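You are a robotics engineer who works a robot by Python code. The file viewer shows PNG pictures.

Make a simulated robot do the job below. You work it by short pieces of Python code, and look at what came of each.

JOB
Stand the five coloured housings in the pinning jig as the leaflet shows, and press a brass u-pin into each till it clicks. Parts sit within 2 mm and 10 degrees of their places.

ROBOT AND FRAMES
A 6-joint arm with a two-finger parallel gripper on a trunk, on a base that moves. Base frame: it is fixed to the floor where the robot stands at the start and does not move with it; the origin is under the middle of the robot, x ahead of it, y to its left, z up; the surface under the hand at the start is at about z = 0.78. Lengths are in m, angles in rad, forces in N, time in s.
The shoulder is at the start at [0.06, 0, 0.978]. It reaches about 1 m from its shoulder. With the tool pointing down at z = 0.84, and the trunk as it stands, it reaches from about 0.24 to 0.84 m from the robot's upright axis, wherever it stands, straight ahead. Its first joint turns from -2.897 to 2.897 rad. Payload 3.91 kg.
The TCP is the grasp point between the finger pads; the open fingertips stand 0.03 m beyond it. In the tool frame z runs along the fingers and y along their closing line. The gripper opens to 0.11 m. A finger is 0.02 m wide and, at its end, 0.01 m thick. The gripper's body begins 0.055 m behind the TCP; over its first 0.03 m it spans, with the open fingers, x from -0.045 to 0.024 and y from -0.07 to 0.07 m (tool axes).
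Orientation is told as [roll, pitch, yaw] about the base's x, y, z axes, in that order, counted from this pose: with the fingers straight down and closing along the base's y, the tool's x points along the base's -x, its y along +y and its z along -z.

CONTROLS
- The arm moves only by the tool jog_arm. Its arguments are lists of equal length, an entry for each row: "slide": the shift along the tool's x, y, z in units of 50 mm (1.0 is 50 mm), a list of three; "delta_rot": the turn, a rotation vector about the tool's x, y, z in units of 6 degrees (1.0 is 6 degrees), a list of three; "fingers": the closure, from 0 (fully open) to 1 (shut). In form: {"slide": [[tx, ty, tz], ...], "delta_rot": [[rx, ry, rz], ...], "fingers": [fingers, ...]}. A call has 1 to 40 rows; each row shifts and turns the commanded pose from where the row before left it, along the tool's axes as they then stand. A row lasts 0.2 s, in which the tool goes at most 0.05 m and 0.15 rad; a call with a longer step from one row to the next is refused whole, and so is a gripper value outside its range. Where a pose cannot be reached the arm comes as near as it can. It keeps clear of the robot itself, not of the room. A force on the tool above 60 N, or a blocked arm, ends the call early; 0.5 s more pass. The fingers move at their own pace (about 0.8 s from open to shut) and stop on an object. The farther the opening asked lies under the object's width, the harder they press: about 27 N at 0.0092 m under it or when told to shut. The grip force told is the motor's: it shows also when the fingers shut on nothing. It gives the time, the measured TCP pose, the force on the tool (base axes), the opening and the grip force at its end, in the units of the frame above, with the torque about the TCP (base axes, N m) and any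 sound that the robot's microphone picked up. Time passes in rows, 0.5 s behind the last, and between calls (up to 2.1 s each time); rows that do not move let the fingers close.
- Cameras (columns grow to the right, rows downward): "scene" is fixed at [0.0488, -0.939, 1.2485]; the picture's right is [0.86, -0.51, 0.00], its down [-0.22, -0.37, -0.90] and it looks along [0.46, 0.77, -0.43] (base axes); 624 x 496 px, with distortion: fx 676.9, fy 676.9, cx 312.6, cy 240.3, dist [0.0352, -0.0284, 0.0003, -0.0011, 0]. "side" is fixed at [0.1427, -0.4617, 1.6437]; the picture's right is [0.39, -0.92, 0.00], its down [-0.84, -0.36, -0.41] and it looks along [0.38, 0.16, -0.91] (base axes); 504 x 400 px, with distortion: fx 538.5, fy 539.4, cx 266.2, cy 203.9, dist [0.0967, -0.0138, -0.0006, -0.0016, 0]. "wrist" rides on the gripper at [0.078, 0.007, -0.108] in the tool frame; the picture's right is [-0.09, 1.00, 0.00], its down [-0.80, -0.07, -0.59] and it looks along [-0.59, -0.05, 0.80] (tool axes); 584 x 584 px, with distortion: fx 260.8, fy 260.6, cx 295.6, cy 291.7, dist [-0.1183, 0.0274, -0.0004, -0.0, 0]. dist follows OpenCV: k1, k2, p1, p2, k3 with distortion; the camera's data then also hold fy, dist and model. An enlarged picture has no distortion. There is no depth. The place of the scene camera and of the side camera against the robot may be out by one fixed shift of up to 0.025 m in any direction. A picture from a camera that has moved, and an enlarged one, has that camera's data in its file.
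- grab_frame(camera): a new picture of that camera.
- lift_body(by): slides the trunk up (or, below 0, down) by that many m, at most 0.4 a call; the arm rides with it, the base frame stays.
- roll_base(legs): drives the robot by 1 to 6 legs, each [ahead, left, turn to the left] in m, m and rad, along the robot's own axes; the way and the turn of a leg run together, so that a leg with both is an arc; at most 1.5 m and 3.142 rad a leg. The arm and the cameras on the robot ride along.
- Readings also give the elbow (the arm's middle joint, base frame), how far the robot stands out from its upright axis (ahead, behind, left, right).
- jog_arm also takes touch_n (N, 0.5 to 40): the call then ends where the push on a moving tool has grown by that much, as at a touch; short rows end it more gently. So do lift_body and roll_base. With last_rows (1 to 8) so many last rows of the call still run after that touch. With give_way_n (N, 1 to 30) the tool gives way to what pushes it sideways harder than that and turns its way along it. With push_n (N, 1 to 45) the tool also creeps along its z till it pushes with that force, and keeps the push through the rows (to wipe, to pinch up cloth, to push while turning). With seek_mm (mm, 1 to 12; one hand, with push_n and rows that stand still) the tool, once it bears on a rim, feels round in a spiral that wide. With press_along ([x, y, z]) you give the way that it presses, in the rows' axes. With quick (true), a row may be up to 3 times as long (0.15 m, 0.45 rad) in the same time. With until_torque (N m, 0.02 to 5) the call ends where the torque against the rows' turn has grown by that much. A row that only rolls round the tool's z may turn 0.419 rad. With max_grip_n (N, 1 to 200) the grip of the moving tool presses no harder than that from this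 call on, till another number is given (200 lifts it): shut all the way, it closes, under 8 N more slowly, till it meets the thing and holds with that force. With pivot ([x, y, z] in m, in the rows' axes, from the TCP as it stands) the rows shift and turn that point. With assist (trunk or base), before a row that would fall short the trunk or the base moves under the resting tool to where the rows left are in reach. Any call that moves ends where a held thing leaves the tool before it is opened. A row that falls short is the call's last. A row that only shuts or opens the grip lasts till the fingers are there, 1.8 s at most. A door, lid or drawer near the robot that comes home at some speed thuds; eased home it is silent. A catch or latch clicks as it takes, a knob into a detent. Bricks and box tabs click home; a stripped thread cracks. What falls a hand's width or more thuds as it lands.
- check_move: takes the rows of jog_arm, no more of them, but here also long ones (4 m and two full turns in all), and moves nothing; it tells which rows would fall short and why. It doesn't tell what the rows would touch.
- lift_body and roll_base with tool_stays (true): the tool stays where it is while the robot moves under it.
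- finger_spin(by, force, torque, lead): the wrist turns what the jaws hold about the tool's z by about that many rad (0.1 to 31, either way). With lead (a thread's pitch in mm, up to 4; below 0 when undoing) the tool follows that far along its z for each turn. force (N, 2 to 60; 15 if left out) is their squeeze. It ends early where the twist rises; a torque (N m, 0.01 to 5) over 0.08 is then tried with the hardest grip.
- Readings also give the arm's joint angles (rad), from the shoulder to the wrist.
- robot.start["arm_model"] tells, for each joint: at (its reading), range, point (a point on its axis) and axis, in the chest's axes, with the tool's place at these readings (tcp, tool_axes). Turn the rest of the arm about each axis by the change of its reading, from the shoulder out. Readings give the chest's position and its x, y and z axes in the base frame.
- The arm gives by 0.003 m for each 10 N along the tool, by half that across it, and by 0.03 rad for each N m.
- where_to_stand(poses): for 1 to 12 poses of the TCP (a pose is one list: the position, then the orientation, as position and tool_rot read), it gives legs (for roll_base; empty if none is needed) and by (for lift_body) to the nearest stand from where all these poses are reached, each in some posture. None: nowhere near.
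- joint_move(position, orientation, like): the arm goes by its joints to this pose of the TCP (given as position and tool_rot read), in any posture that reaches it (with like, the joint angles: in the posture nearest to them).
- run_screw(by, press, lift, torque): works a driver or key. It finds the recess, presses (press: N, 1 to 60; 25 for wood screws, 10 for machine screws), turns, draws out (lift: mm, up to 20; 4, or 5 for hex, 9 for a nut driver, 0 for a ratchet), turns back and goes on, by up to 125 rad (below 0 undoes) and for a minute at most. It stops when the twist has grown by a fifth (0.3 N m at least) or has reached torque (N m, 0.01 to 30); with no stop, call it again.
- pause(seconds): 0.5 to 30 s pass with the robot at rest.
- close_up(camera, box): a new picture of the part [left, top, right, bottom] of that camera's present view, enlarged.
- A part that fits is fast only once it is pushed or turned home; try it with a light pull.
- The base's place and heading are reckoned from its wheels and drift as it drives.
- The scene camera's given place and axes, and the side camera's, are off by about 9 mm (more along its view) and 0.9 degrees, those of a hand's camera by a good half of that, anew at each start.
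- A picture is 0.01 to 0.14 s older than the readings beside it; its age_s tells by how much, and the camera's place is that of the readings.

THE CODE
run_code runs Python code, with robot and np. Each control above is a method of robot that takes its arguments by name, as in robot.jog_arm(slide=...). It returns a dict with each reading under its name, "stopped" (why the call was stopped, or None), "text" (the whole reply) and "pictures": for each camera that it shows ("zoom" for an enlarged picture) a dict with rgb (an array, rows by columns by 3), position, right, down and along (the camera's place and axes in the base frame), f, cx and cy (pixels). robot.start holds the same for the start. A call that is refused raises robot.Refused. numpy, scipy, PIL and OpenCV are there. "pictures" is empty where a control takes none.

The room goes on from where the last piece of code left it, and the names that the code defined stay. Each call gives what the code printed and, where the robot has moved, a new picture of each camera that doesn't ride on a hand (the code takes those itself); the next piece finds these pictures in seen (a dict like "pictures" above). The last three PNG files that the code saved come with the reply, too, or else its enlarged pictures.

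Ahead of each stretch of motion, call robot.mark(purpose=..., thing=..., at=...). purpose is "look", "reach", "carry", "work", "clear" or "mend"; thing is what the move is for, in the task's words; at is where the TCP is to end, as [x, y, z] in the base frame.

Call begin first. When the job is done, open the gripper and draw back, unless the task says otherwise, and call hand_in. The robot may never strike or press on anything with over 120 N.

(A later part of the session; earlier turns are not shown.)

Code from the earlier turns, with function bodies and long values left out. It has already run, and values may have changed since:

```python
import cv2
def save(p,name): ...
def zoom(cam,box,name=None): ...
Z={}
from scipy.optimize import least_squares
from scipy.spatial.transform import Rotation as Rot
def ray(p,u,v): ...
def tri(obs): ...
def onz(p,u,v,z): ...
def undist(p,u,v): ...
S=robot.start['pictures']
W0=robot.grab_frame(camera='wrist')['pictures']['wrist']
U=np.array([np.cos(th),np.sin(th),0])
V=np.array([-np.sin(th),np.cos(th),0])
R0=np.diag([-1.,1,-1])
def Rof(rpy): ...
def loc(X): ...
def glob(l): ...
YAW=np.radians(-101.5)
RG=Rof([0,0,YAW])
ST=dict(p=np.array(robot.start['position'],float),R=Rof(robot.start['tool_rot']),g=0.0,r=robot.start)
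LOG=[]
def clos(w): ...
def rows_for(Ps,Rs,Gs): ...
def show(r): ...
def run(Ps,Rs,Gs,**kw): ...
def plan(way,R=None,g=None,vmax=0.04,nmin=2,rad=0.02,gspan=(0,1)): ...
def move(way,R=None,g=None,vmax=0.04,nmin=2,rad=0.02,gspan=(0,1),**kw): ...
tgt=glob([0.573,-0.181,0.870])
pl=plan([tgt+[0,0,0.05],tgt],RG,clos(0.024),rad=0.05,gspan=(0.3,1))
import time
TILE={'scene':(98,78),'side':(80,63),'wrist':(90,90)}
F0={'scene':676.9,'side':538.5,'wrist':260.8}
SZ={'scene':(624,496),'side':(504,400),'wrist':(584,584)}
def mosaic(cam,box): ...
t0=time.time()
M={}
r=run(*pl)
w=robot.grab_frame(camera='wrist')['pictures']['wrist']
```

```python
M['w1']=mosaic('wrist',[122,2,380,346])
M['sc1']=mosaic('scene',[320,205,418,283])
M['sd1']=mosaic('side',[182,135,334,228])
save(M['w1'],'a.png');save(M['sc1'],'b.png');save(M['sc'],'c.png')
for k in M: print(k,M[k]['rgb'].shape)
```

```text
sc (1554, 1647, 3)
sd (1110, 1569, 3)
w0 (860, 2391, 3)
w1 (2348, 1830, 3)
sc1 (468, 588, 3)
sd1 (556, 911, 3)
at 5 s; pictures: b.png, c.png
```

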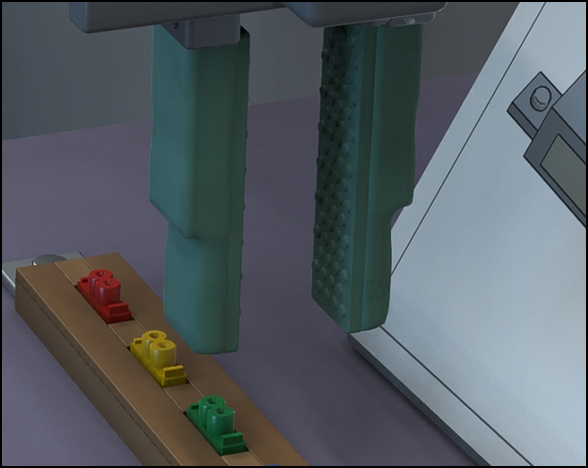

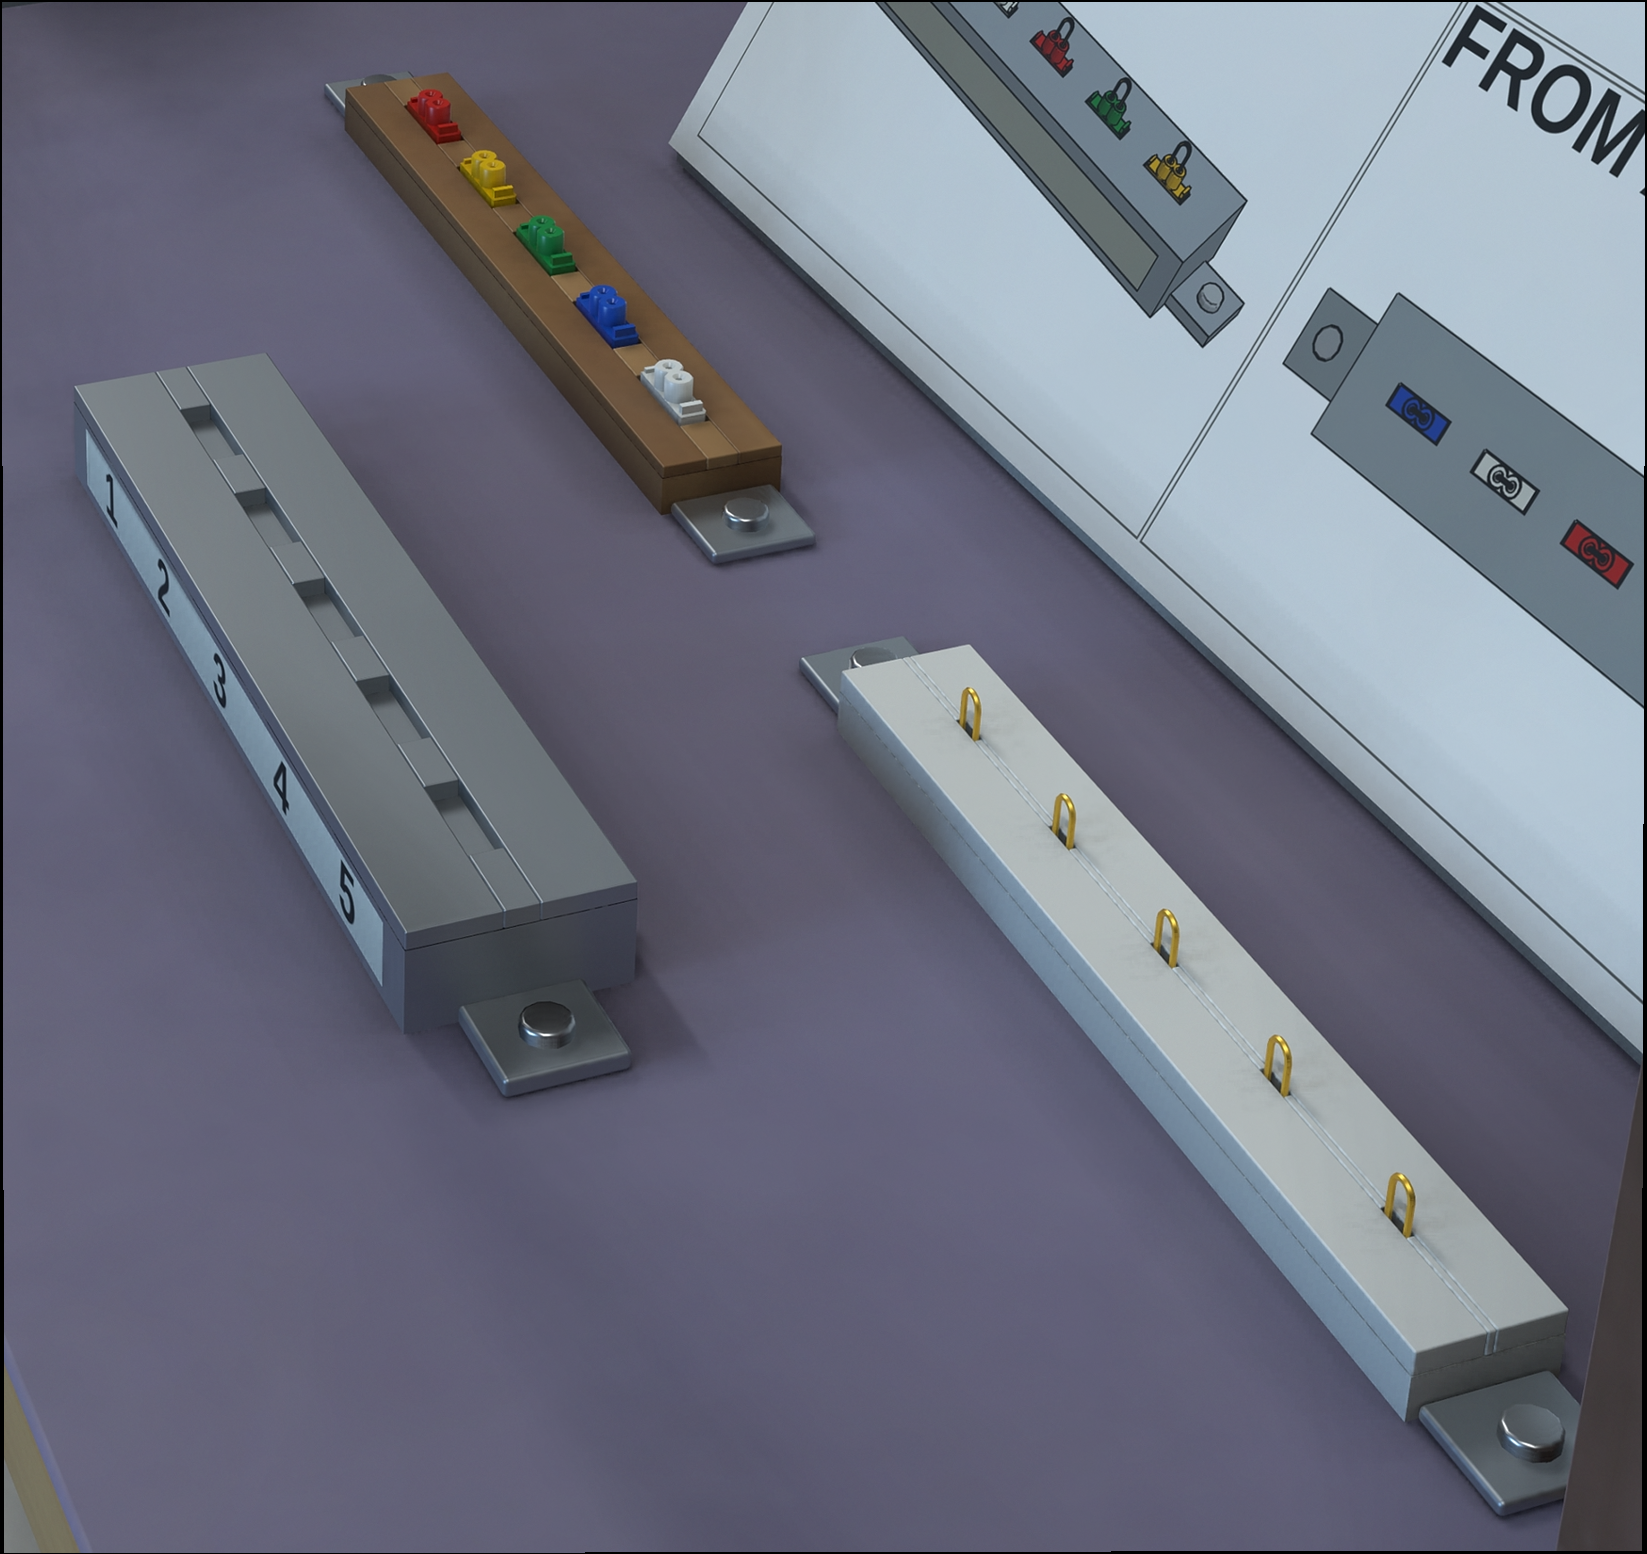

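```python
def crop(p,l,t,r,b,s=1):
    q=dict(p);im=p['rgb'][t:b,l:r]
    if s!=1: im=cv2.resize(im,None,fx=s,fy=s,interpolation=cv2.INTER_CUBIC)
    q.update(rgb=im,f=p['f']*s,cx=(p['cx']-l+.5)*s-.5,cy=(p['cy']-t+.5)*s-.5);return q
Z['w1c']=crop(M['w1'],250,700,1650,2200);save(Z['w1c'],'a.png')
save(M['sd'],'b.png');save(M['sd1'],'c.png')
```

```text
at 5 s; pictures: a.png, b.png, c.png
```

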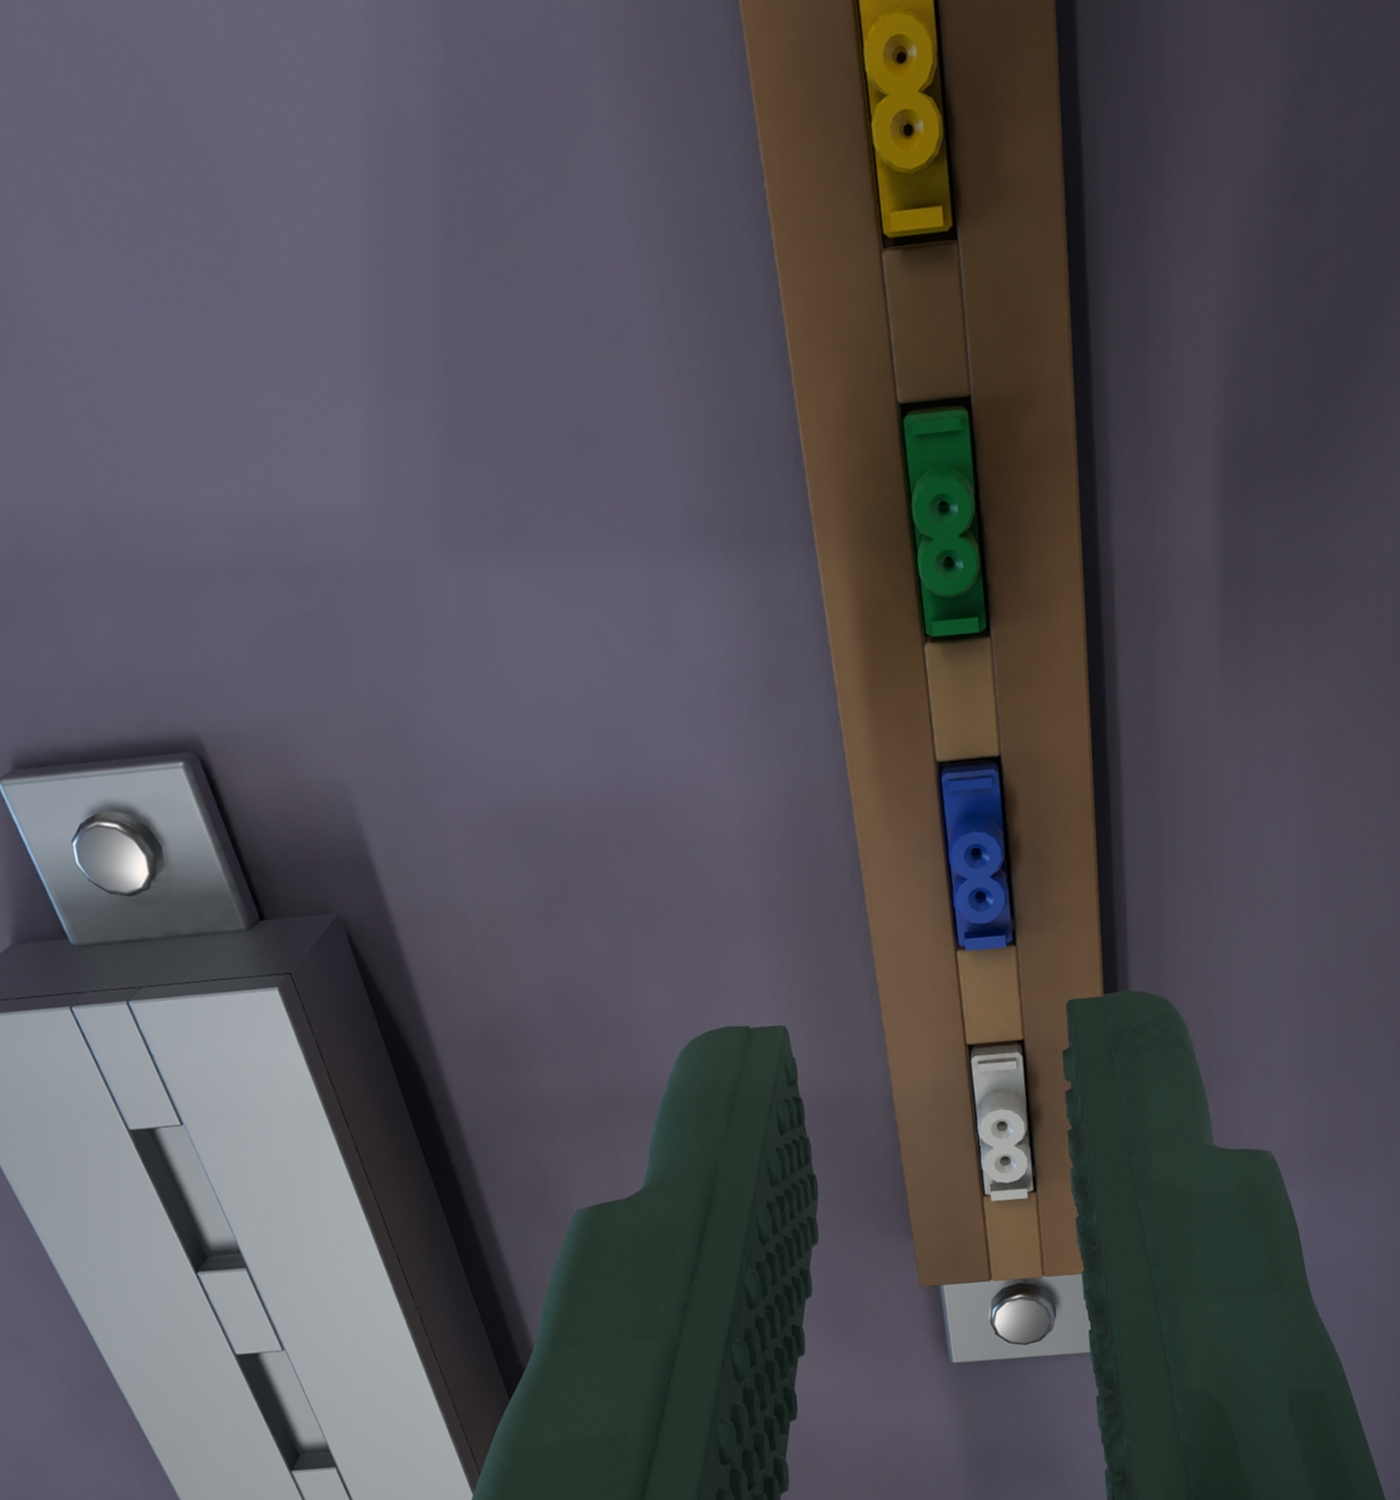

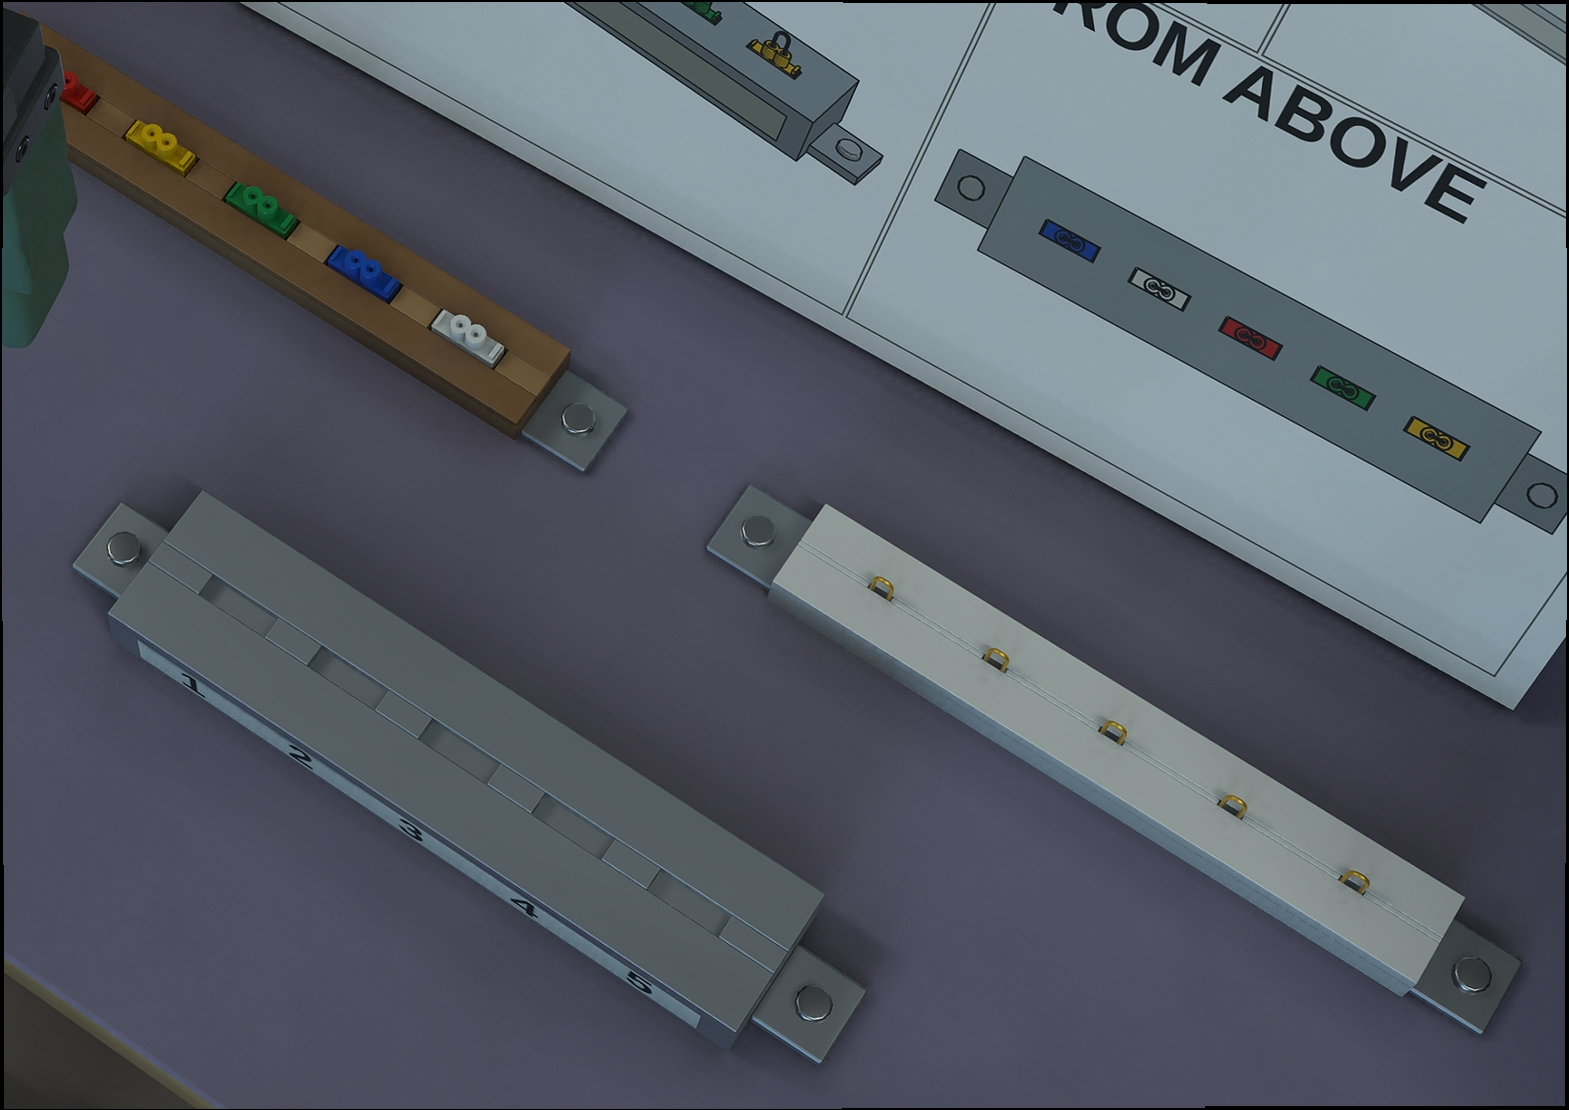

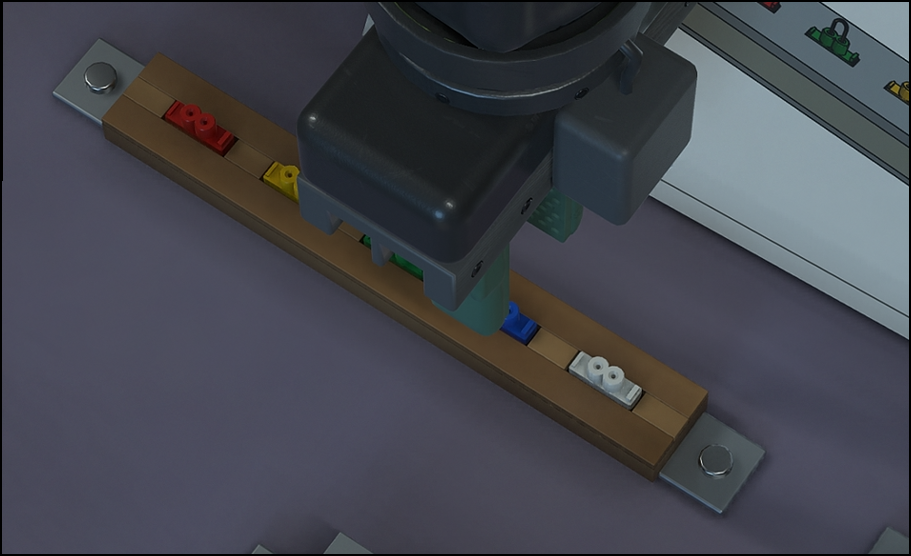

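```python
Z['w0a']=crop(M['w0'],0,0,1300,860);save(Z['w0a'],'a.png')
Z['w0b']=crop(M['w0'],1091,0,2391,860);save(Z['w0b'],'b.png')
Z['w1t']=crop(M['w1'],750,0,1450,900);save(Z['w1t'],'c.png')
```

```text
at 5 s; pictures: a.png, b.png, c.png
```

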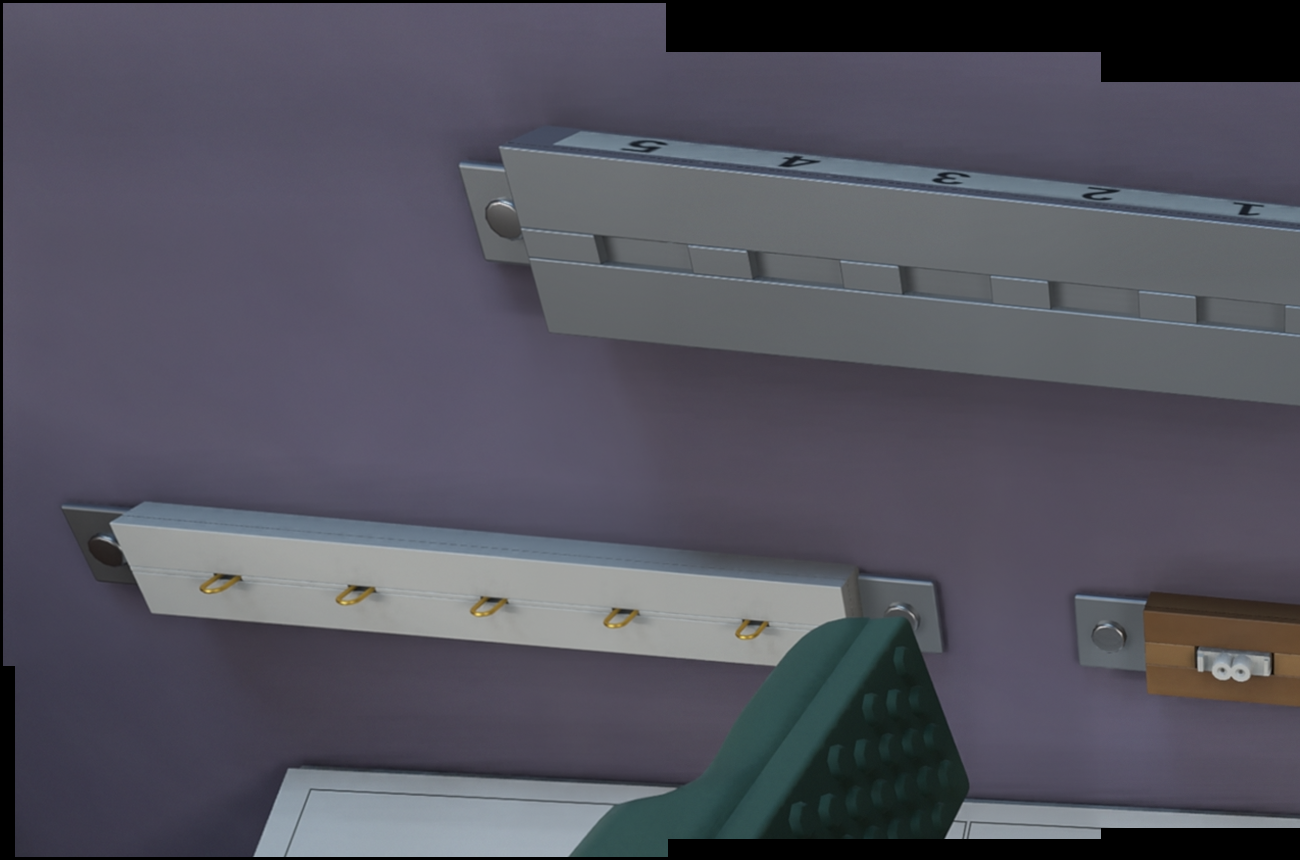

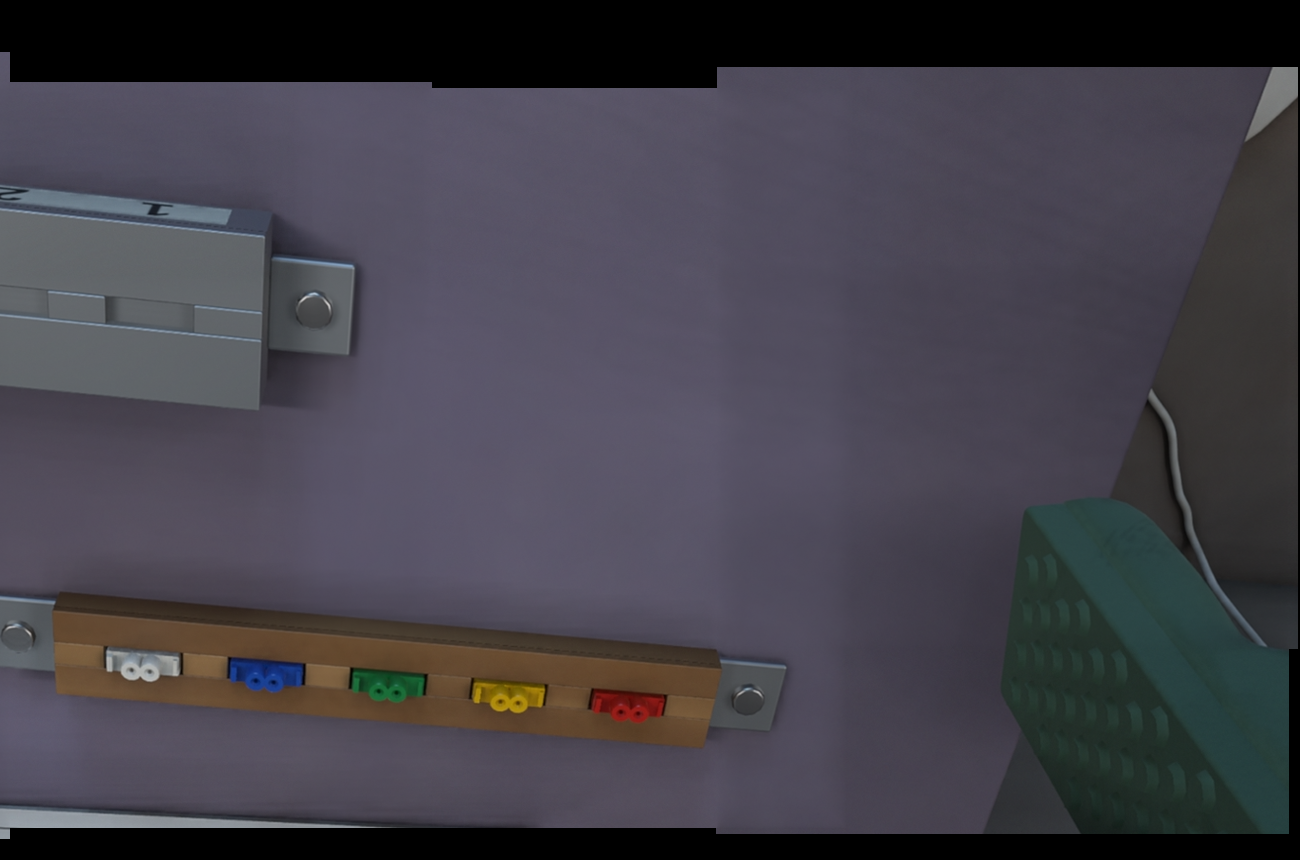

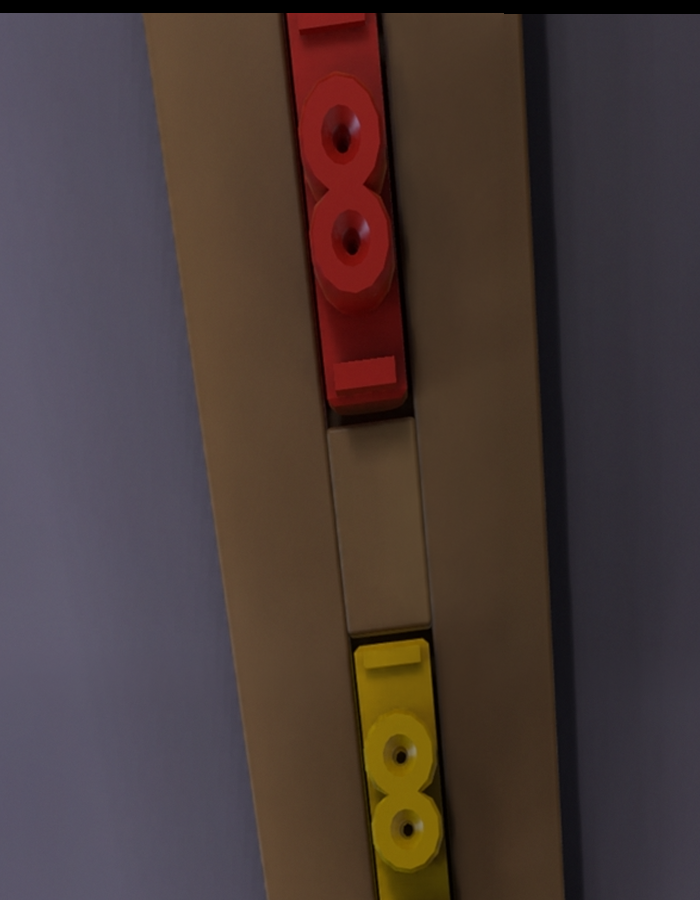

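```python
PR={}
def par(n,v,s): PR[n]=[np.array(v,float).ravel(),np.broadcast_to(np.array(s,float),np.array(v,float).ravel().shape).copy(),np.array(v,float).ravel()]
def P_(n): return PR[n][2]
par('J',[.4677,-.2867,.807,0,.022,.1,.0106,.0036],[.05,.05,.05,.1,.01,.01,.01,.01])
par('H',[.5733,-.1437,.796,0,.014,.1,.0106,.0036],[.05,.05,.05,.1,.01,.01,.01,.01])
par('P',[.5737,-.4266,.801,0,.014,.1,.004,.0008],[.05,.05,.05,.1,.01,.01,.002,.001])
par('pitch',[.036],.002);par('bolt',[.012,.79],[.005,.03]);par('hs',[.0026,.008],[.001,.005]);par('pinh',[.01],.005)
for i in range(5): par('h%d'%i,[0,0,0],[.0004,.0005,.03]);par('pin%d'%i,[0,0],[.0004,.0005])
par('fing',[.01,0,.03],[.0005,.001,.0005])
par('scene',np.zeros(6),[.02]*3+[.02]*3);par('side',np.zeros(6),[.02]*3+[.02]*3);par('wrist',np.zeros(6),[.005]*3+[.01]*3)
for c in('scene','side','wrist'): par('f'+c,[0],[.003])
def fx(F,a,b,z=0):
    q=P_(F);c,s=np.cos(q[3]),np.sin(q[3]);return glob([q[0]+c*a-s*b,q[1]+s*a+c*b,q[2]+z])
# nominal wrist mount from the start reading (tool_rot 0)
def camR(p): 
    A=np.array([p['right'],p['down'],p['along']]).T;u_,_,vt=np.linalg.svd(A);return u_@vt
_R=Rof(robot.start['tool_rot']);MT=_R.T@(W0['position']-np.array(robot.start['position']));MR=_R.T@camR(W0)
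POSE={}
def addpose(n,rd,wp):
    R=camR(wp)@MR.T;POSE[n]=(np.array(rd['position'],float),R,rd['width']);par('pose_'+n,np.zeros(6),[.0005]*3+[.002]*3)
def pose(n):
    p,R,w=POSE[n];d=P_('pose_'+n);return p+d[:3],Rot.from_rotvec(d[3:]).as_matrix()@R,w
def camof(p,cam,pn=None):
    d=P_(cam)
    if cam=='wrist':
        t,R,_=pose(pn);return t+R@(MT+d[:3]),R@Rot.from_rotvec(d[3:]).as_matrix()@MR,p['f']*(1+P_('fwrist')[0])
    return np.array(p['position'])+d[:3],Rot.from_rotvec(d[3:]).as_matrix()@camR(p),p['f']*(1+P_('f'+cam)[0])
def fixed(p,cam,pn=None):
    o,R,f=camof(p,cam,pn);q=dict(p);q.update(position=o,right=R[:,0],down=R[:,1],along=R[:,2],f=f);return q
def proj(q,X):
    X=np.atleast_2d(X)-q['position'];z=X@q['along'];return np.c_[q['f']*(X@q['right'])/z+q['cx'],q['f']*(X@q['down'])/z+q['cy']]
def point(k,pn=None):
    t=k[0]
    if t in'JHP': q=P_(t);return fx(t,k[1]*q[4],k[2]*q[5])
    if t in('Js','Hs','Ps'): q=P_(t[0]);return fx(t[0],k[1]*q[7],k[2]*q[5])
    if t in('Jp','Hp','Pp'): q=P_(t[0]);return fx(t[0],k[2]*q[7],(2-k[1])*P_('pitch')[0]+k[3]*q[6])
    if t in('Jb','Hb','Pb'): q=P_(t[0]);X=fx(t[0],0,k[1]*(q[5]+P_('bolt')[0]));X[2]=P_('bolt')[1];return X
    if t=='h':
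        d=P_('h%d'%k[1]);s=P_('hs');return fx('H',d[0]-k[2]*s[0]*d[2],(2-k[1])*P_('pitch')[0]+d[1]+k[2]*s[0],s[1])
    if t=='pin': d=P_('pin%d'%k[1]);return fx('P',d[0],(2-k[1])*P_('pitch')[0]+d[1],P_('pinh')[0])
    if t=='f': p,R,w=pose(pn);q=P_('fing');return p+R@np.array([k[1]*q[0],k[2]*(w/2+q[1]),q[2]])
OBS=[]
def obs(p,cam,pn,d): OBS.append(({k:v for k,v in p.items() if k!='rgb'},cam,pn,d))
SIG={'f':2.5,'pin':3,'Jb':2,'Hb':2,'Pb':2}
def resid(O):
    out=[]
    for p,cam,pn,d in O:
        q=fixed(p,cam,pn);ks=list(d);e=proj(q,np.array([point(k,pn) for k in ks]))-np.array([d[k] for k in ks])
        out.append((e/np.array([SIG.get(k[0],1.0) for k in ks])[:,None]).ravel())
    return out
def solve(names=None,O=None):
    names=names or list(PR);O=O or OBS
    def setx(x):
        i=0
        for n in names: m=len(PR[n][0]);PR[n][2]=PR[n][0]+x[i:i+m]*PR[n][1];i+=m
    def f(x):
        setx(x);e=np.concatenate(resid(O));e=np.sign(e)*np.sqrt(8*(np.sqrt(1+e*e/4)-1));return np.r_[e,x]
    x0=np.concatenate([(PR[n][2]-PR[n][0])/PR[n][1] for n in names]);s=least_squares(f,x0,x_scale='jac');setx(s.x)
    sd=np.sqrt(np.diag(np.linalg.inv(s.jac.T@s.jac)));i=0;SD={}
    for n in names: m=len(PR[n][0]);SD[n]=sd[i:i+m]*PR[n][1];i+=m
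    return SD
addpose('0',robot.start,W0);addpose('1',M['w1']['rd'],M['w1'])
def pk(F,L,order=((-1,1),(1,1),(1,-1),(-1,-1))): return {(F,i,a,b):uv for i,l in L.items() for (a,b),uv in zip(order,l) if uv}
def hl(L): return {('h',i,s):uv for i,l in L.items() for s,uv in zip((1,-1),l)}
def cn(F,l): return {(F,a,b):uv for (a,b),uv in zip(((-1,1),(1,1),(1,-1),(-1,-1)),l) if uv}
N=None
obs(M['sc'],'scene','0',{**cn('J',[(75,387),(266,353),(637,882),(406,934)]),**cn('Js',[(157,372),(187,367),(541,903),(504,911)]),
 **pk('Jp',{0:[(179,409),(210,404),(243,453)],1:[(233,493),(264,488),(301,541)],2:[(292,583),(324,577),(363,634)],3:[(356,681),(389,675),(431,736)],4:[(424,788),(458,781),(503,847)]}),
 **cn('H',[(346,88),(449,72),(782,446),(663,467)]),**hl({0:[(431,94),(439,103)],1:[(485,155),(494,164)],2:[(542,220),(551,230)],3:[(603,290),(613,301)],4:[(669,365),(679,377)]}),
 **cn('P',[(843,672),(969,645),(1568,1309),(1416,1354)]),('Jb',-1):(547,1018),('Hb',-1):(746,511),('Pb',-1):(1533,1426),
 **{('pin',i):uv for i,uv in enumerate([(969,690),(1064,796),(1166,911),(1278,1038),(1400,1176)])}})
obs(M['sd'],'side','0',{**cn('J',[(108,613),(203,491),(824,895),(737,1032)]),**cn('Js',[(149,561),(164,541),(788,950),(774,971)]),
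 **pk('Jp',{0:[(199,593),(214,574),(279,617),(265,636)],1:[(308,665),(322,645),(389,689),(375,708)],2:[(419,738),(433,718),(502,763),(488,783)],3:[(532,812),(546,792),(616,838),(602,858)],4:[(647,889),(661,868),(732,915),(719,936)]}),
 **cn('H',[N,N,(571,352),(517,424)]),('Hb',-1):(578,417),**hl({1:[(153,133),(168,142)],2:[(253,196),(268,205)],3:[(356,260),(372,269)],4:[(461,325),(477,334)]}),
 **cn('P',[(773,582),(826,504),(1465,897),(1415,984)]),('Jb',1):(124,546),('Jb',-1):(814,1001),('Pb',1):(758,529),('Pb',-1):(1473,972),
 **{('pin',i):uv for i,uv in enumerate([(884,579),(999,651),(1116,723),(1236,798),(1358,873)])}})
obs(M['sd1'],'side','1',{**cn('H',[(103,121),(160,54),(708,394),(654,466)]),**hl({0:[(191,113),(206,122)],4:[(598,366),(613,376)]}),('Hb',1):(100,76),('Hb',-1):(715,459),('f',-1,1):(565,241)})
obs(Z['w0a'],'wrist','0',{**cn('J',[N,N,(549,332),(499,147)]),**cn('Js',[N,N,(529,257),(521,229)]),
 **pk('Jp',{4:[(594,235),(601,263),(689,245),(694,273)],3:[(747,251),(752,279),(841,260),(844,288)],2:[(899,266),(902,294),(991,276),(992,303)],1:[(1049,281),(1050,309),(1139,290),(1139,318)],0:[(1196,296),(1196,323),(1286,305),(1285,333)]},((-1,-1),(1,-1),(-1,1),(1,1))),
 **cn('P',[(842,586),N,(152,613),(110,522)]),('f',1,-1):(908,617),('f',-1,-1):(970,788)})
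obs(Z['w0b'],'wrist','0',{**cn('J',[(265,236),(259,409)]),('Jb',1):(314,312),**cn('H',[(720,670),(705,747),(56,693),(53,611)]),('Hb',-1):(17,638),('Hb',1):(748,701),
 **hl({4:[(150,672),(131,670)],3:[(274,682),(255,681)],2:[(397,693),(378,691)],1:[(518,703),(500,702)],0:[(639,713),(620,712)]}),('f',1,1):(1025,509),('f',-1,1):(1001,692)})
o2=((-1,1),(1,1),(-1,-1),(1,-1))
obs(Z['w1c'],'wrist','1',{**hl({1:[(899,54),(906,129)],2:[(943,508),(949,566)],3:[(976,855),(981,900)],4:[(1002,1128),(1005,1163)]}),
 **pk('Hp',{1:[N,N,(883,249),(958,240)],2:[(900,403),(970,396),(925,643),(990,637)],3:[(937,761),(1000,756),(957,951),(1016,946)],4:[(967,1045),(1023,1040),(983,1196),(1036,1191)]},o2),
 ('H',-1,-1):(919,1285),('Hs',-1,-1):(991,1280),('Hs',1,-1):(1043,1276),('Hb',-1):(1022,1319),('J',1,1):(279,988),('Js',-1,1):(70,1007),('Js',1,1):(128,1002),
 **pk('Jp',{0:[(127,1130),(181,1125),(197,1272),(247,1268)],1:[(235,1354),(283,1350),(291,1470),(336,1467)]},o2),('Jb',1):(111,857),('f',1,-1):(786,1025),('f',1,1):(1068,1000)})
obs(Z['w1t'],'wrist','1',{**hl({0:[(341,131),(351,236)]}),**pk('Hp',{0:[N,N,(328,429),(415,417)],1:[(348,634),(431,625)]},o2)})
obs(M['sc1'],'scene','1',{('f',-1,-1):(239,351),('f',-1,1):(348,333),('f',1,1):(312,295)})
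obs(Z['sc_f'],'scene','0',{('f',1,1):(188,376),('f',-1,1):(252,369)})
SD=solve()
def report():
    for n in PR: print(n,np.round(P_(n)*1000,2),'+-',np.round(SD[n]*1000,2))
    for (p,cam,pn,d),e in zip(OBS,resid(OBS)):
        e=e.reshape(-1,2);print(cam,pn,len(e),round(np.sqrt((e**2).mean()),2),[(k,np.round(x,1).tolist()) for k,x in zip(d,e) if abs(x).max()>2.2 or k[0]=='f'])
report()
```

```text
J [ 472.7  -278.46  802.55    3.55   21.75   99.53   10.95    3.39] +- [0.52 0.51 0.76 2.37 0.08 0.25 0.04 0.03]
H [ 577.02 -138.69  792.67    2.56   13.81   97.51   11.51    3.59] +- [0.48 0.43 0.79 2.38 0.08 0.26 0.04 0.03]
P [ 577.97 -417.67  794.51    3.66   13.86   97.61    4.      0.8 ] +- [0.76 0.82 0.8  2.48 0.08 0.27 2.   1.  ]
pitch [35.91] +- [0.09]
bolt [ 12.12 786.93] +- [0.13 0.82]
hs [2.65 6.84] +- [0.02 0.11]
pinh [9.19] +- [0.33]
h0 [-0.04  0.09  3.53] +- [ 0.06  0.06 15.59]
pin0 [-0.11  0.19] +- [0.32 0.39]
h1 [-0.08  0.08  3.67] +- [ 0.06  0.05 17.42]
pin1 [-0.1   0.21] +- [0.32 0.38]
h2 [-0.02  0.11  5.02] +- [ 0.07  0.07 18.41]
pin2 [-0.1   0.35] +- [0.32 0.37]
h3 [ 0.01  0.1  12.83] +- [ 0.07  0.08 19.38]
pin3 [-0.13  0.32] +- [0.31 0.36]
h4 [-0.01  0.19 -3.64] +- [ 0.08  0.09 19.47]
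pin4 [-0.12  0.44] +- [0.31 0.35]
fing [ 9.68  0.75 29.91] +- [0.11 0.14 0.5 ]
scene [ 9.6  -0.48 -7.96  5.01 -3.46  4.26] +- [2.22 2.5  1.64 0.81 1.63 2.4 ]
side [ 10.52  11.02 -23.33   2.19  -4.83   3.3 ] +- [2.66 1.85 3.11 1.77 3.01 2.37]
wrist [-3.96  1.01  6.81 -8.68  2.71  6.55] +- [0.35 0.34 0.63 1.71 1.81 2.06]
fscene [-0.17] +- [2.37]
fside [0.29] +- [2.9]
fwrist [-0.13] +- [1.57]
pose_0 [-0.14 -0.05  0.2  -0.41 -0.82  0.51] +- [0.45 0.42 0.45 1.68 1.66 1.38]
pose_1 [ 0.12  0.04 -0.18  0.84 -0.71 -0.9 ] +- [0.45 0.42 0.45 1.67 1.76 1.42]
scene 0 49 0.7 []
side 0 52 0.53 []
side 1 11 0.64 [(('f', -1, 1), [-0.1, 1.4])]
wrist 0 29 0.54 [(('f', 1, -1), [-0.4, 0.0]), (('f', -1, -1), [0.3, -0.2])]
wrist 0 21 0.67 [(('H', 1, 1), [-2.7, -0.0]), (('f', 1, 1), [0.3, -0.4]), (('f', -1, 1), [0.0, 0.2])]
wrist 1 40 0.65 [(('f', 1, -1), [0.4, 0.4]), (('f', 1, 1), [-0.1, 0.2])]
wrist 1 6 0.67 []
scene 1 3 0.39 [(('f', -1, -1), [-0.5, 0.1]), (('f', -1, 1), [-0.3, 0.3]), (('f', 1, 1), [-0.2, 0.6])]
scene 0 2 0.42 [(('f', 1, 1), [-0.6, -0.2]), (('f', -1, 1), [0.0, -0.5])]
at 5 s; pictures: none, as the robot has not moved
```

```python
par('pitch',[.036],.00002);SD=solve()
for n in('J','H','P','hs','pinh','fing','wrist','pose_1'): print(n,np.round(P_(n)*1000,2))
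sc=fixed(M['sc'],'scene');
def zdrop(q,X,uv):
    f=lambda z:(proj(q,X+[0,0,z[0]])[0]-uv);return least_squares(f,[0.]).x[0]*1000
print('H layer',zdrop(sc,point(('H',-1,-1)),(663,478)),'J layer',zdrop(sc,point(('J',-1,-1)),(406,949)),zdrop(sc,point(('J',1,-1)),(637,897)),'P layer',zdrop(sc,point(('P',-1,-1)),(1413,1373)),'Ph',zdrop(sc,point(('P',-1,-1)),(1406,1420)),'Jh',zdrop(sc,point(('J',-1,-1)),(406,1034)))
a=fixed(Z['sc_h1'],'scene');b=fixed(Z['sd_h1'],'side');c=fixed(Z['w1c'],'wrist','1')
def inF(F,X):
    q=P_(F);l=loc(X)-q[:3];c_,s=np.cos(q[3]),np.sin(q[3]);return np.array([c_*l[0]+s*l[1],-s*l[0]+c_*l[1],l[2]])*1000
for nm,o in dict(rib_a=[(a,(386,372)),(b,(405,317)),(c,(992,1200))],rib_b=[(a,(438,361)),(b,(427,286)),(c,(1028,1197))],base_a=[(a,(384,399)),(b,(411,326)),(c,(985,1195))],base_b=[(a,(447,386)),(b,(438,290)),(c,(1033,1190))],
   base_c=[(a,(278,275)),(b,(278,242)),(c,(971,1054))],hole=[(a,(376,294)),(b,(375,261)),(c,(1005,1163))]).items():
    X,e=tri(o);print(nm,inF('H',X)-[0,-72,0],e)
Z['t']=crop(M['w1'],1090,1080,1300,1360,3);save(Z['t'],'a.png')
```

```text
J [ 472.62 -278.73  802.23    3.6    21.8    99.74   10.97    3.4 ]
H [ 577.14 -138.66  792.3     2.63   13.84   97.72   11.54    3.6 ]
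P [ 578.1  -418.25  794.15    3.68   13.89   97.82    4.      0.8 ]
hs [2.65 6.87]
pinh [9.21]
fing [ 9.69  0.82 29.91]
wrist [-3.91  1.03  6.63 -8.7   2.94  6.55]
pose_1 [ 0.21 -0.02 -0.36  0.81 -0.92 -0.83]
H layer -2.6650909659988686 J layer -3.4669486580732864 -3.329842299057367 P layer -3.8624391798957927 Ph -13.344102954738274 Jh -21.85997166992844
rib_a [-2.5383 -9.5453  3.6258] [np.float64(0.3), np.float64(0.6), np.float64(0.5)]
rib_b [ 2.3897 -9.4563  3.7896] [np.float64(0.3), np.float64(0.5), np.float64(0.4)]
base_a [ -2.9522 -10.2692   1.5798] [np.float64(0.3), np.float64(0.3), np.float64(0.3)]
base_b [  3.2749 -10.1272   1.5081] [np.float64(0.2), np.float64(0.2), np.float64(0.2)]
base_c [-2.9641 10.8908  1.769 ] [np.float64(0.1), np.float64(0.3), np.float64(0.2)]
hole [-0.0087 -2.3644  6.7163] [np.float64(0.2), np.float64(0.2), np.float64(0.1)]
at 5 s; pictures: a.png
```

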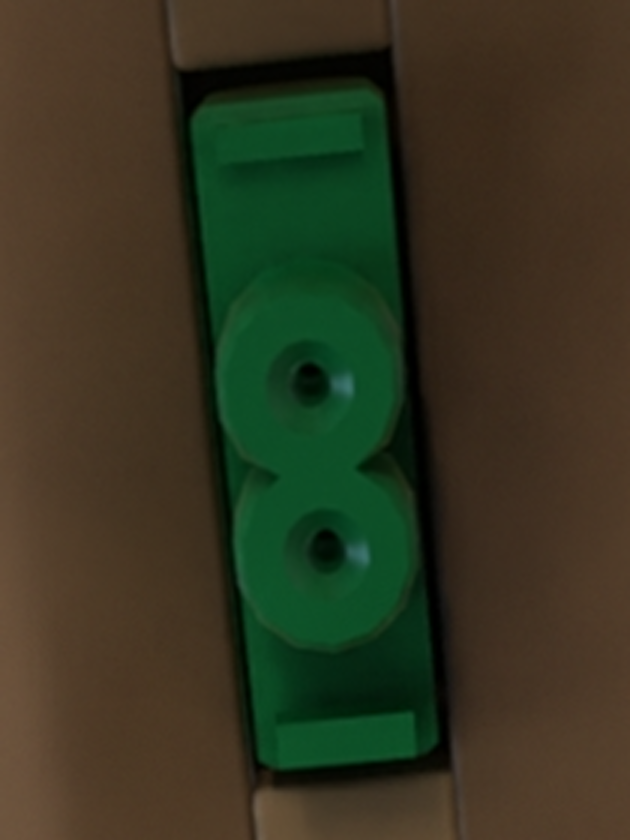

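```python
RG=Rof([0,0,YAW+0.0033])
def meas(): 
    r=ST['r'];return np.array(r['position'],float),Rof(r['tool_rot'])
def hgrasp(i): return fx('H',0,(2-i)*.036+0.0001,0.00687-0.0047+0.030)
p1,R1,_=pose('1')
OFF=ST['p']-p1;ROFF=ST['R']@R1.T
print(loc(OFF)*1000,np.degrees(Rot.from_matrix(ROFF).as_rotvec()))
g=hgrasp(3)
robot.mark(purpose='reach',thing='blue housing',at=g.tolist())
r=move([g+OFF+[0,0,.02],g+OFF],ROFF@RG,clos(0.016),vmax=0.015)
def rawpix(cam,X,pn=None):
    base={'scene':S['scene'],'side':S['side'],'wrist':W0}[cam];q=fixed(base,cam,pn);d=X-q['position'];x,y=d@q['right']/(d@q['along']),d@q['down']/(d@q['along']);r2=x*x+y*y;k=1+base['dist'][0]*r2+base['dist'][1]*r2*r2
    return q['f']*x*k+q['cx'],q['f']*y*k+q['cy']
def look(cam,X,pn=None,nx=1,ny=1,sh=(0,0)):
    u,v=rawpix(cam,X,pn);tw,thh=TILE[cam];w=nx*(tw-4)+4;h=ny*(thh-4)+4
    l=int(np.clip(u+sh[0]-w/2,0,SZ[cam][0]-w));t=int(np.clip(v+sh[1]-h/2,0,SZ[cam][1]-h));return mosaic(cam,[l,t,l+w,t+h])
NP=[1]
def snap(ny=3,sh=-45,nx=1):
    NP[0]+=1;n=str(NP[0]);w=robot.grab_frame(camera='wrist')['pictures']['wrist'];addpose(n,ST['r'],w)
    p,R,_=pose(n);tip=p+R@[0,0,.03]
    M['w'+n]=look('wrist',tip,n,nx,ny,(0,sh));M['sc'+n]=look('scene',tip);return n
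n=snap();save(M['w'+n],'a.png');save(M['sc'+n],'b.png')
```

```text
[ 0.5459 -0.6889 -1.0409] [-0.139  -0.1916 -0.0568]
t 6.1 loc [ 0.5768 -0.1752  0.8238] cmd [ 0.5778 -0.1753  0.8234] rot [   0.29    0.   -101.36] F(uvz) [-0.7 -0.2  0.6] T [-0.03, 0.0, -0.01] w 0.0163 gf 0.1 stop None {}
at 6 s; pictures: scene, side, a.png, b.png
```

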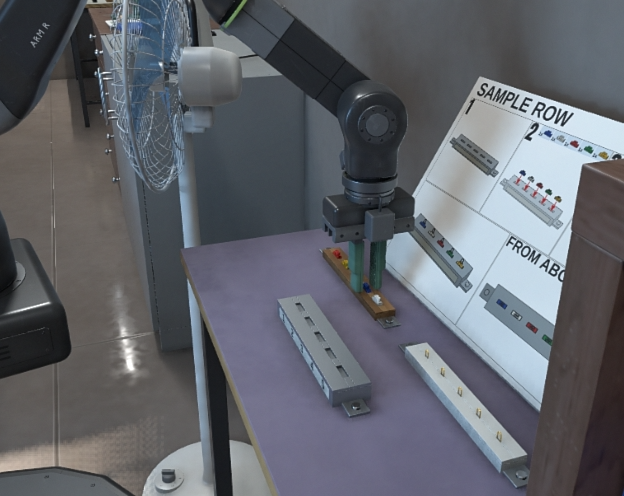

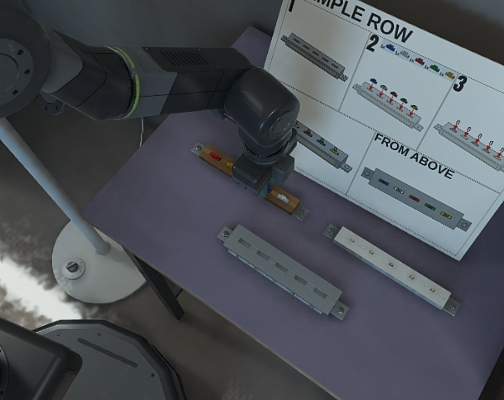

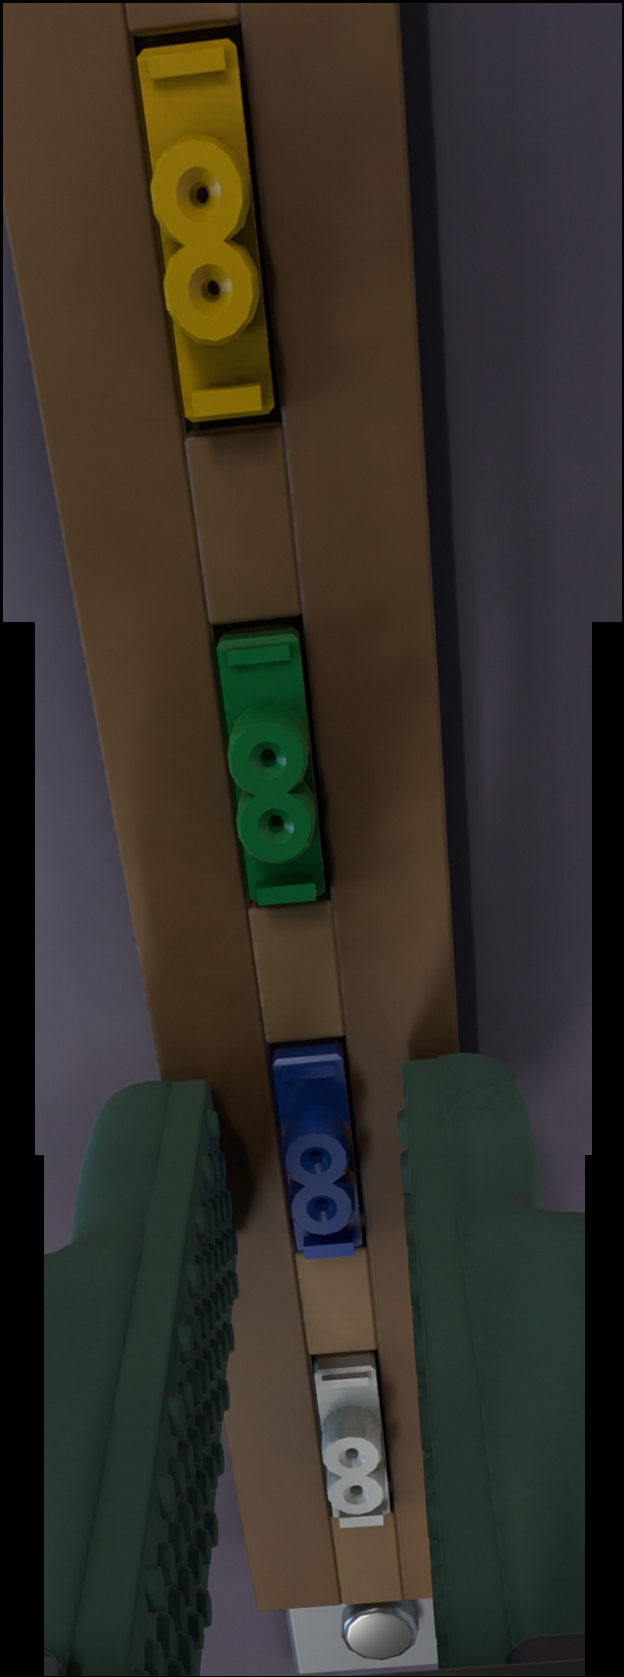

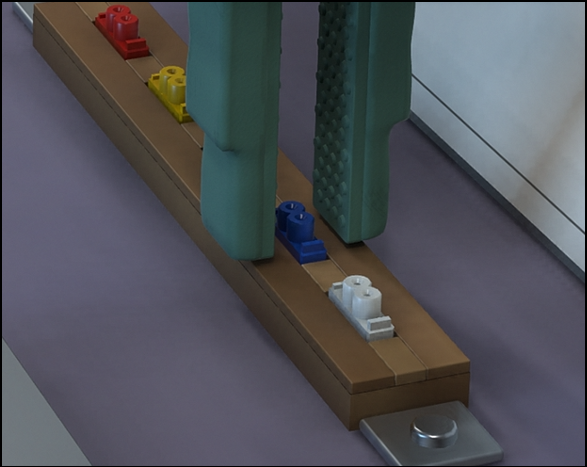

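```python
obs(M['w2'],'wrist','2',{**hl({1:[(199,193),(211,289)],2:[(267,759),(275,826)],3:[(315,1158),(322,1208)],4:[(351,1455),(356,1495)]}),
 **pk('Hp',{1:[(129,34),(241,23),(186,435),(283,423)],2:[(211,625),(302,615),(249,908),(332,900)],3:[(267,1043),(344,1036),(296,1253),(367,1247)],4:[(310,1356),(377,1350)]},o2),
 ('H',-1,-1):(257,1609),('Hs',-1,-1):(343,1604),('Hs',1,-1):(403,1599),('Hb',-1):(380,1636),('f',1,-1):(206,1080),('f',1,1):(404,1062)})
obs(M['sc2'],'scene','2',{('f',-1,-1):(273,257),('f',-1,1):(349,243),('f',1,1):(313,203)})
for n_ in POSE: PR['pose_'+n_][1][3:]=.003
SD=solve()
for n_ in('J','H','P','hs','fing','wrist','pose_0','pose_1','pose_2'): print(n_,np.round(P_(n_)*1000,2),np.round(SD[n_]*1000,2))
def rep(k=2):
    for (p,cam,pn,d),e in zip(OBS[-k:],resid(OBS[-k:])):
        e=e.reshape(-1,2);print(cam,pn,len(e),round(np.sqrt((e**2).mean()),2),[(k,np.round(x,1).tolist()) for k,x in zip(d,e) if abs(x).max()>2])
rep()
def tipin(F,i,n):
    p,R,_=pose(n);t=inF(F,p+R@[0,0,.03])-[0,(2-i)*36,0];a=np.degrees(loc(Rot.from_matrix(R@Rof([0,0,YAW+P_(F)[3]]).T).as_rotvec()));print('tip',F,i,np.round(t,2),'tilt about u,v,z',np.round(a,2));return t,a
tipin('H',3,'2')
```

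```text
J [ 472.57 -278.8   801.95    3.12   21.8    99.74   10.97    3.4 ] [0.44 0.36 0.62 2.42 0.07 0.08 0.03 0.03]
H [ 577.15 -138.79  792.05    2.22   13.88   97.67   11.51    3.61] [0.36 0.34 0.61 2.42 0.07 0.09 0.02 0.02]
P [ 578.   -418.36  793.87    3.22   13.89   97.83    4.      0.8 ] [0.69 0.42 0.64 2.53 0.08 0.13 2.   1.  ]
hs [2.65 6.83] [0.02 0.1 ]
fing [ 9.7   0.88 29.91] [0.1  0.09 0.5 ]
wrist [-3.95  1.16  6.36 -8.25  4.07  6.97] [0.33 0.38 0.57 2.08 1.96 2.04]
pose_0 [-0.23 -0.04  0.19 -0.09 -1.63  0.39] [0.43 0.39 0.38 2.14 2.04 1.65]
pose_1 [ 0.13 -0.16 -0.71  0.06 -1.13 -1.03] [0.34 0.32 0.31 2.   2.21 1.67]
pose_2 [ 0.09  0.19  0.54  2.02 -0.14 -0.4 ] [0.34 0.33 0.32 2.05 2.69 1.7 ]
wrist 2 28 0.82 [(('Hp', 1, -1, 1), [2.4, -0.1]), (('Hp', 1, 1, 1), [-0.1, -2.8]), (('Hp', 1, 1, -1), [-0.5, 2.7])]
scene 2 3 0.42 []
tip H 3 [-0.33 -0.17  2.29] tilt about u,v,z [ 0.1  -0.08 -0.05]
at 6 s; pictures: none, as the robot has not moved
```

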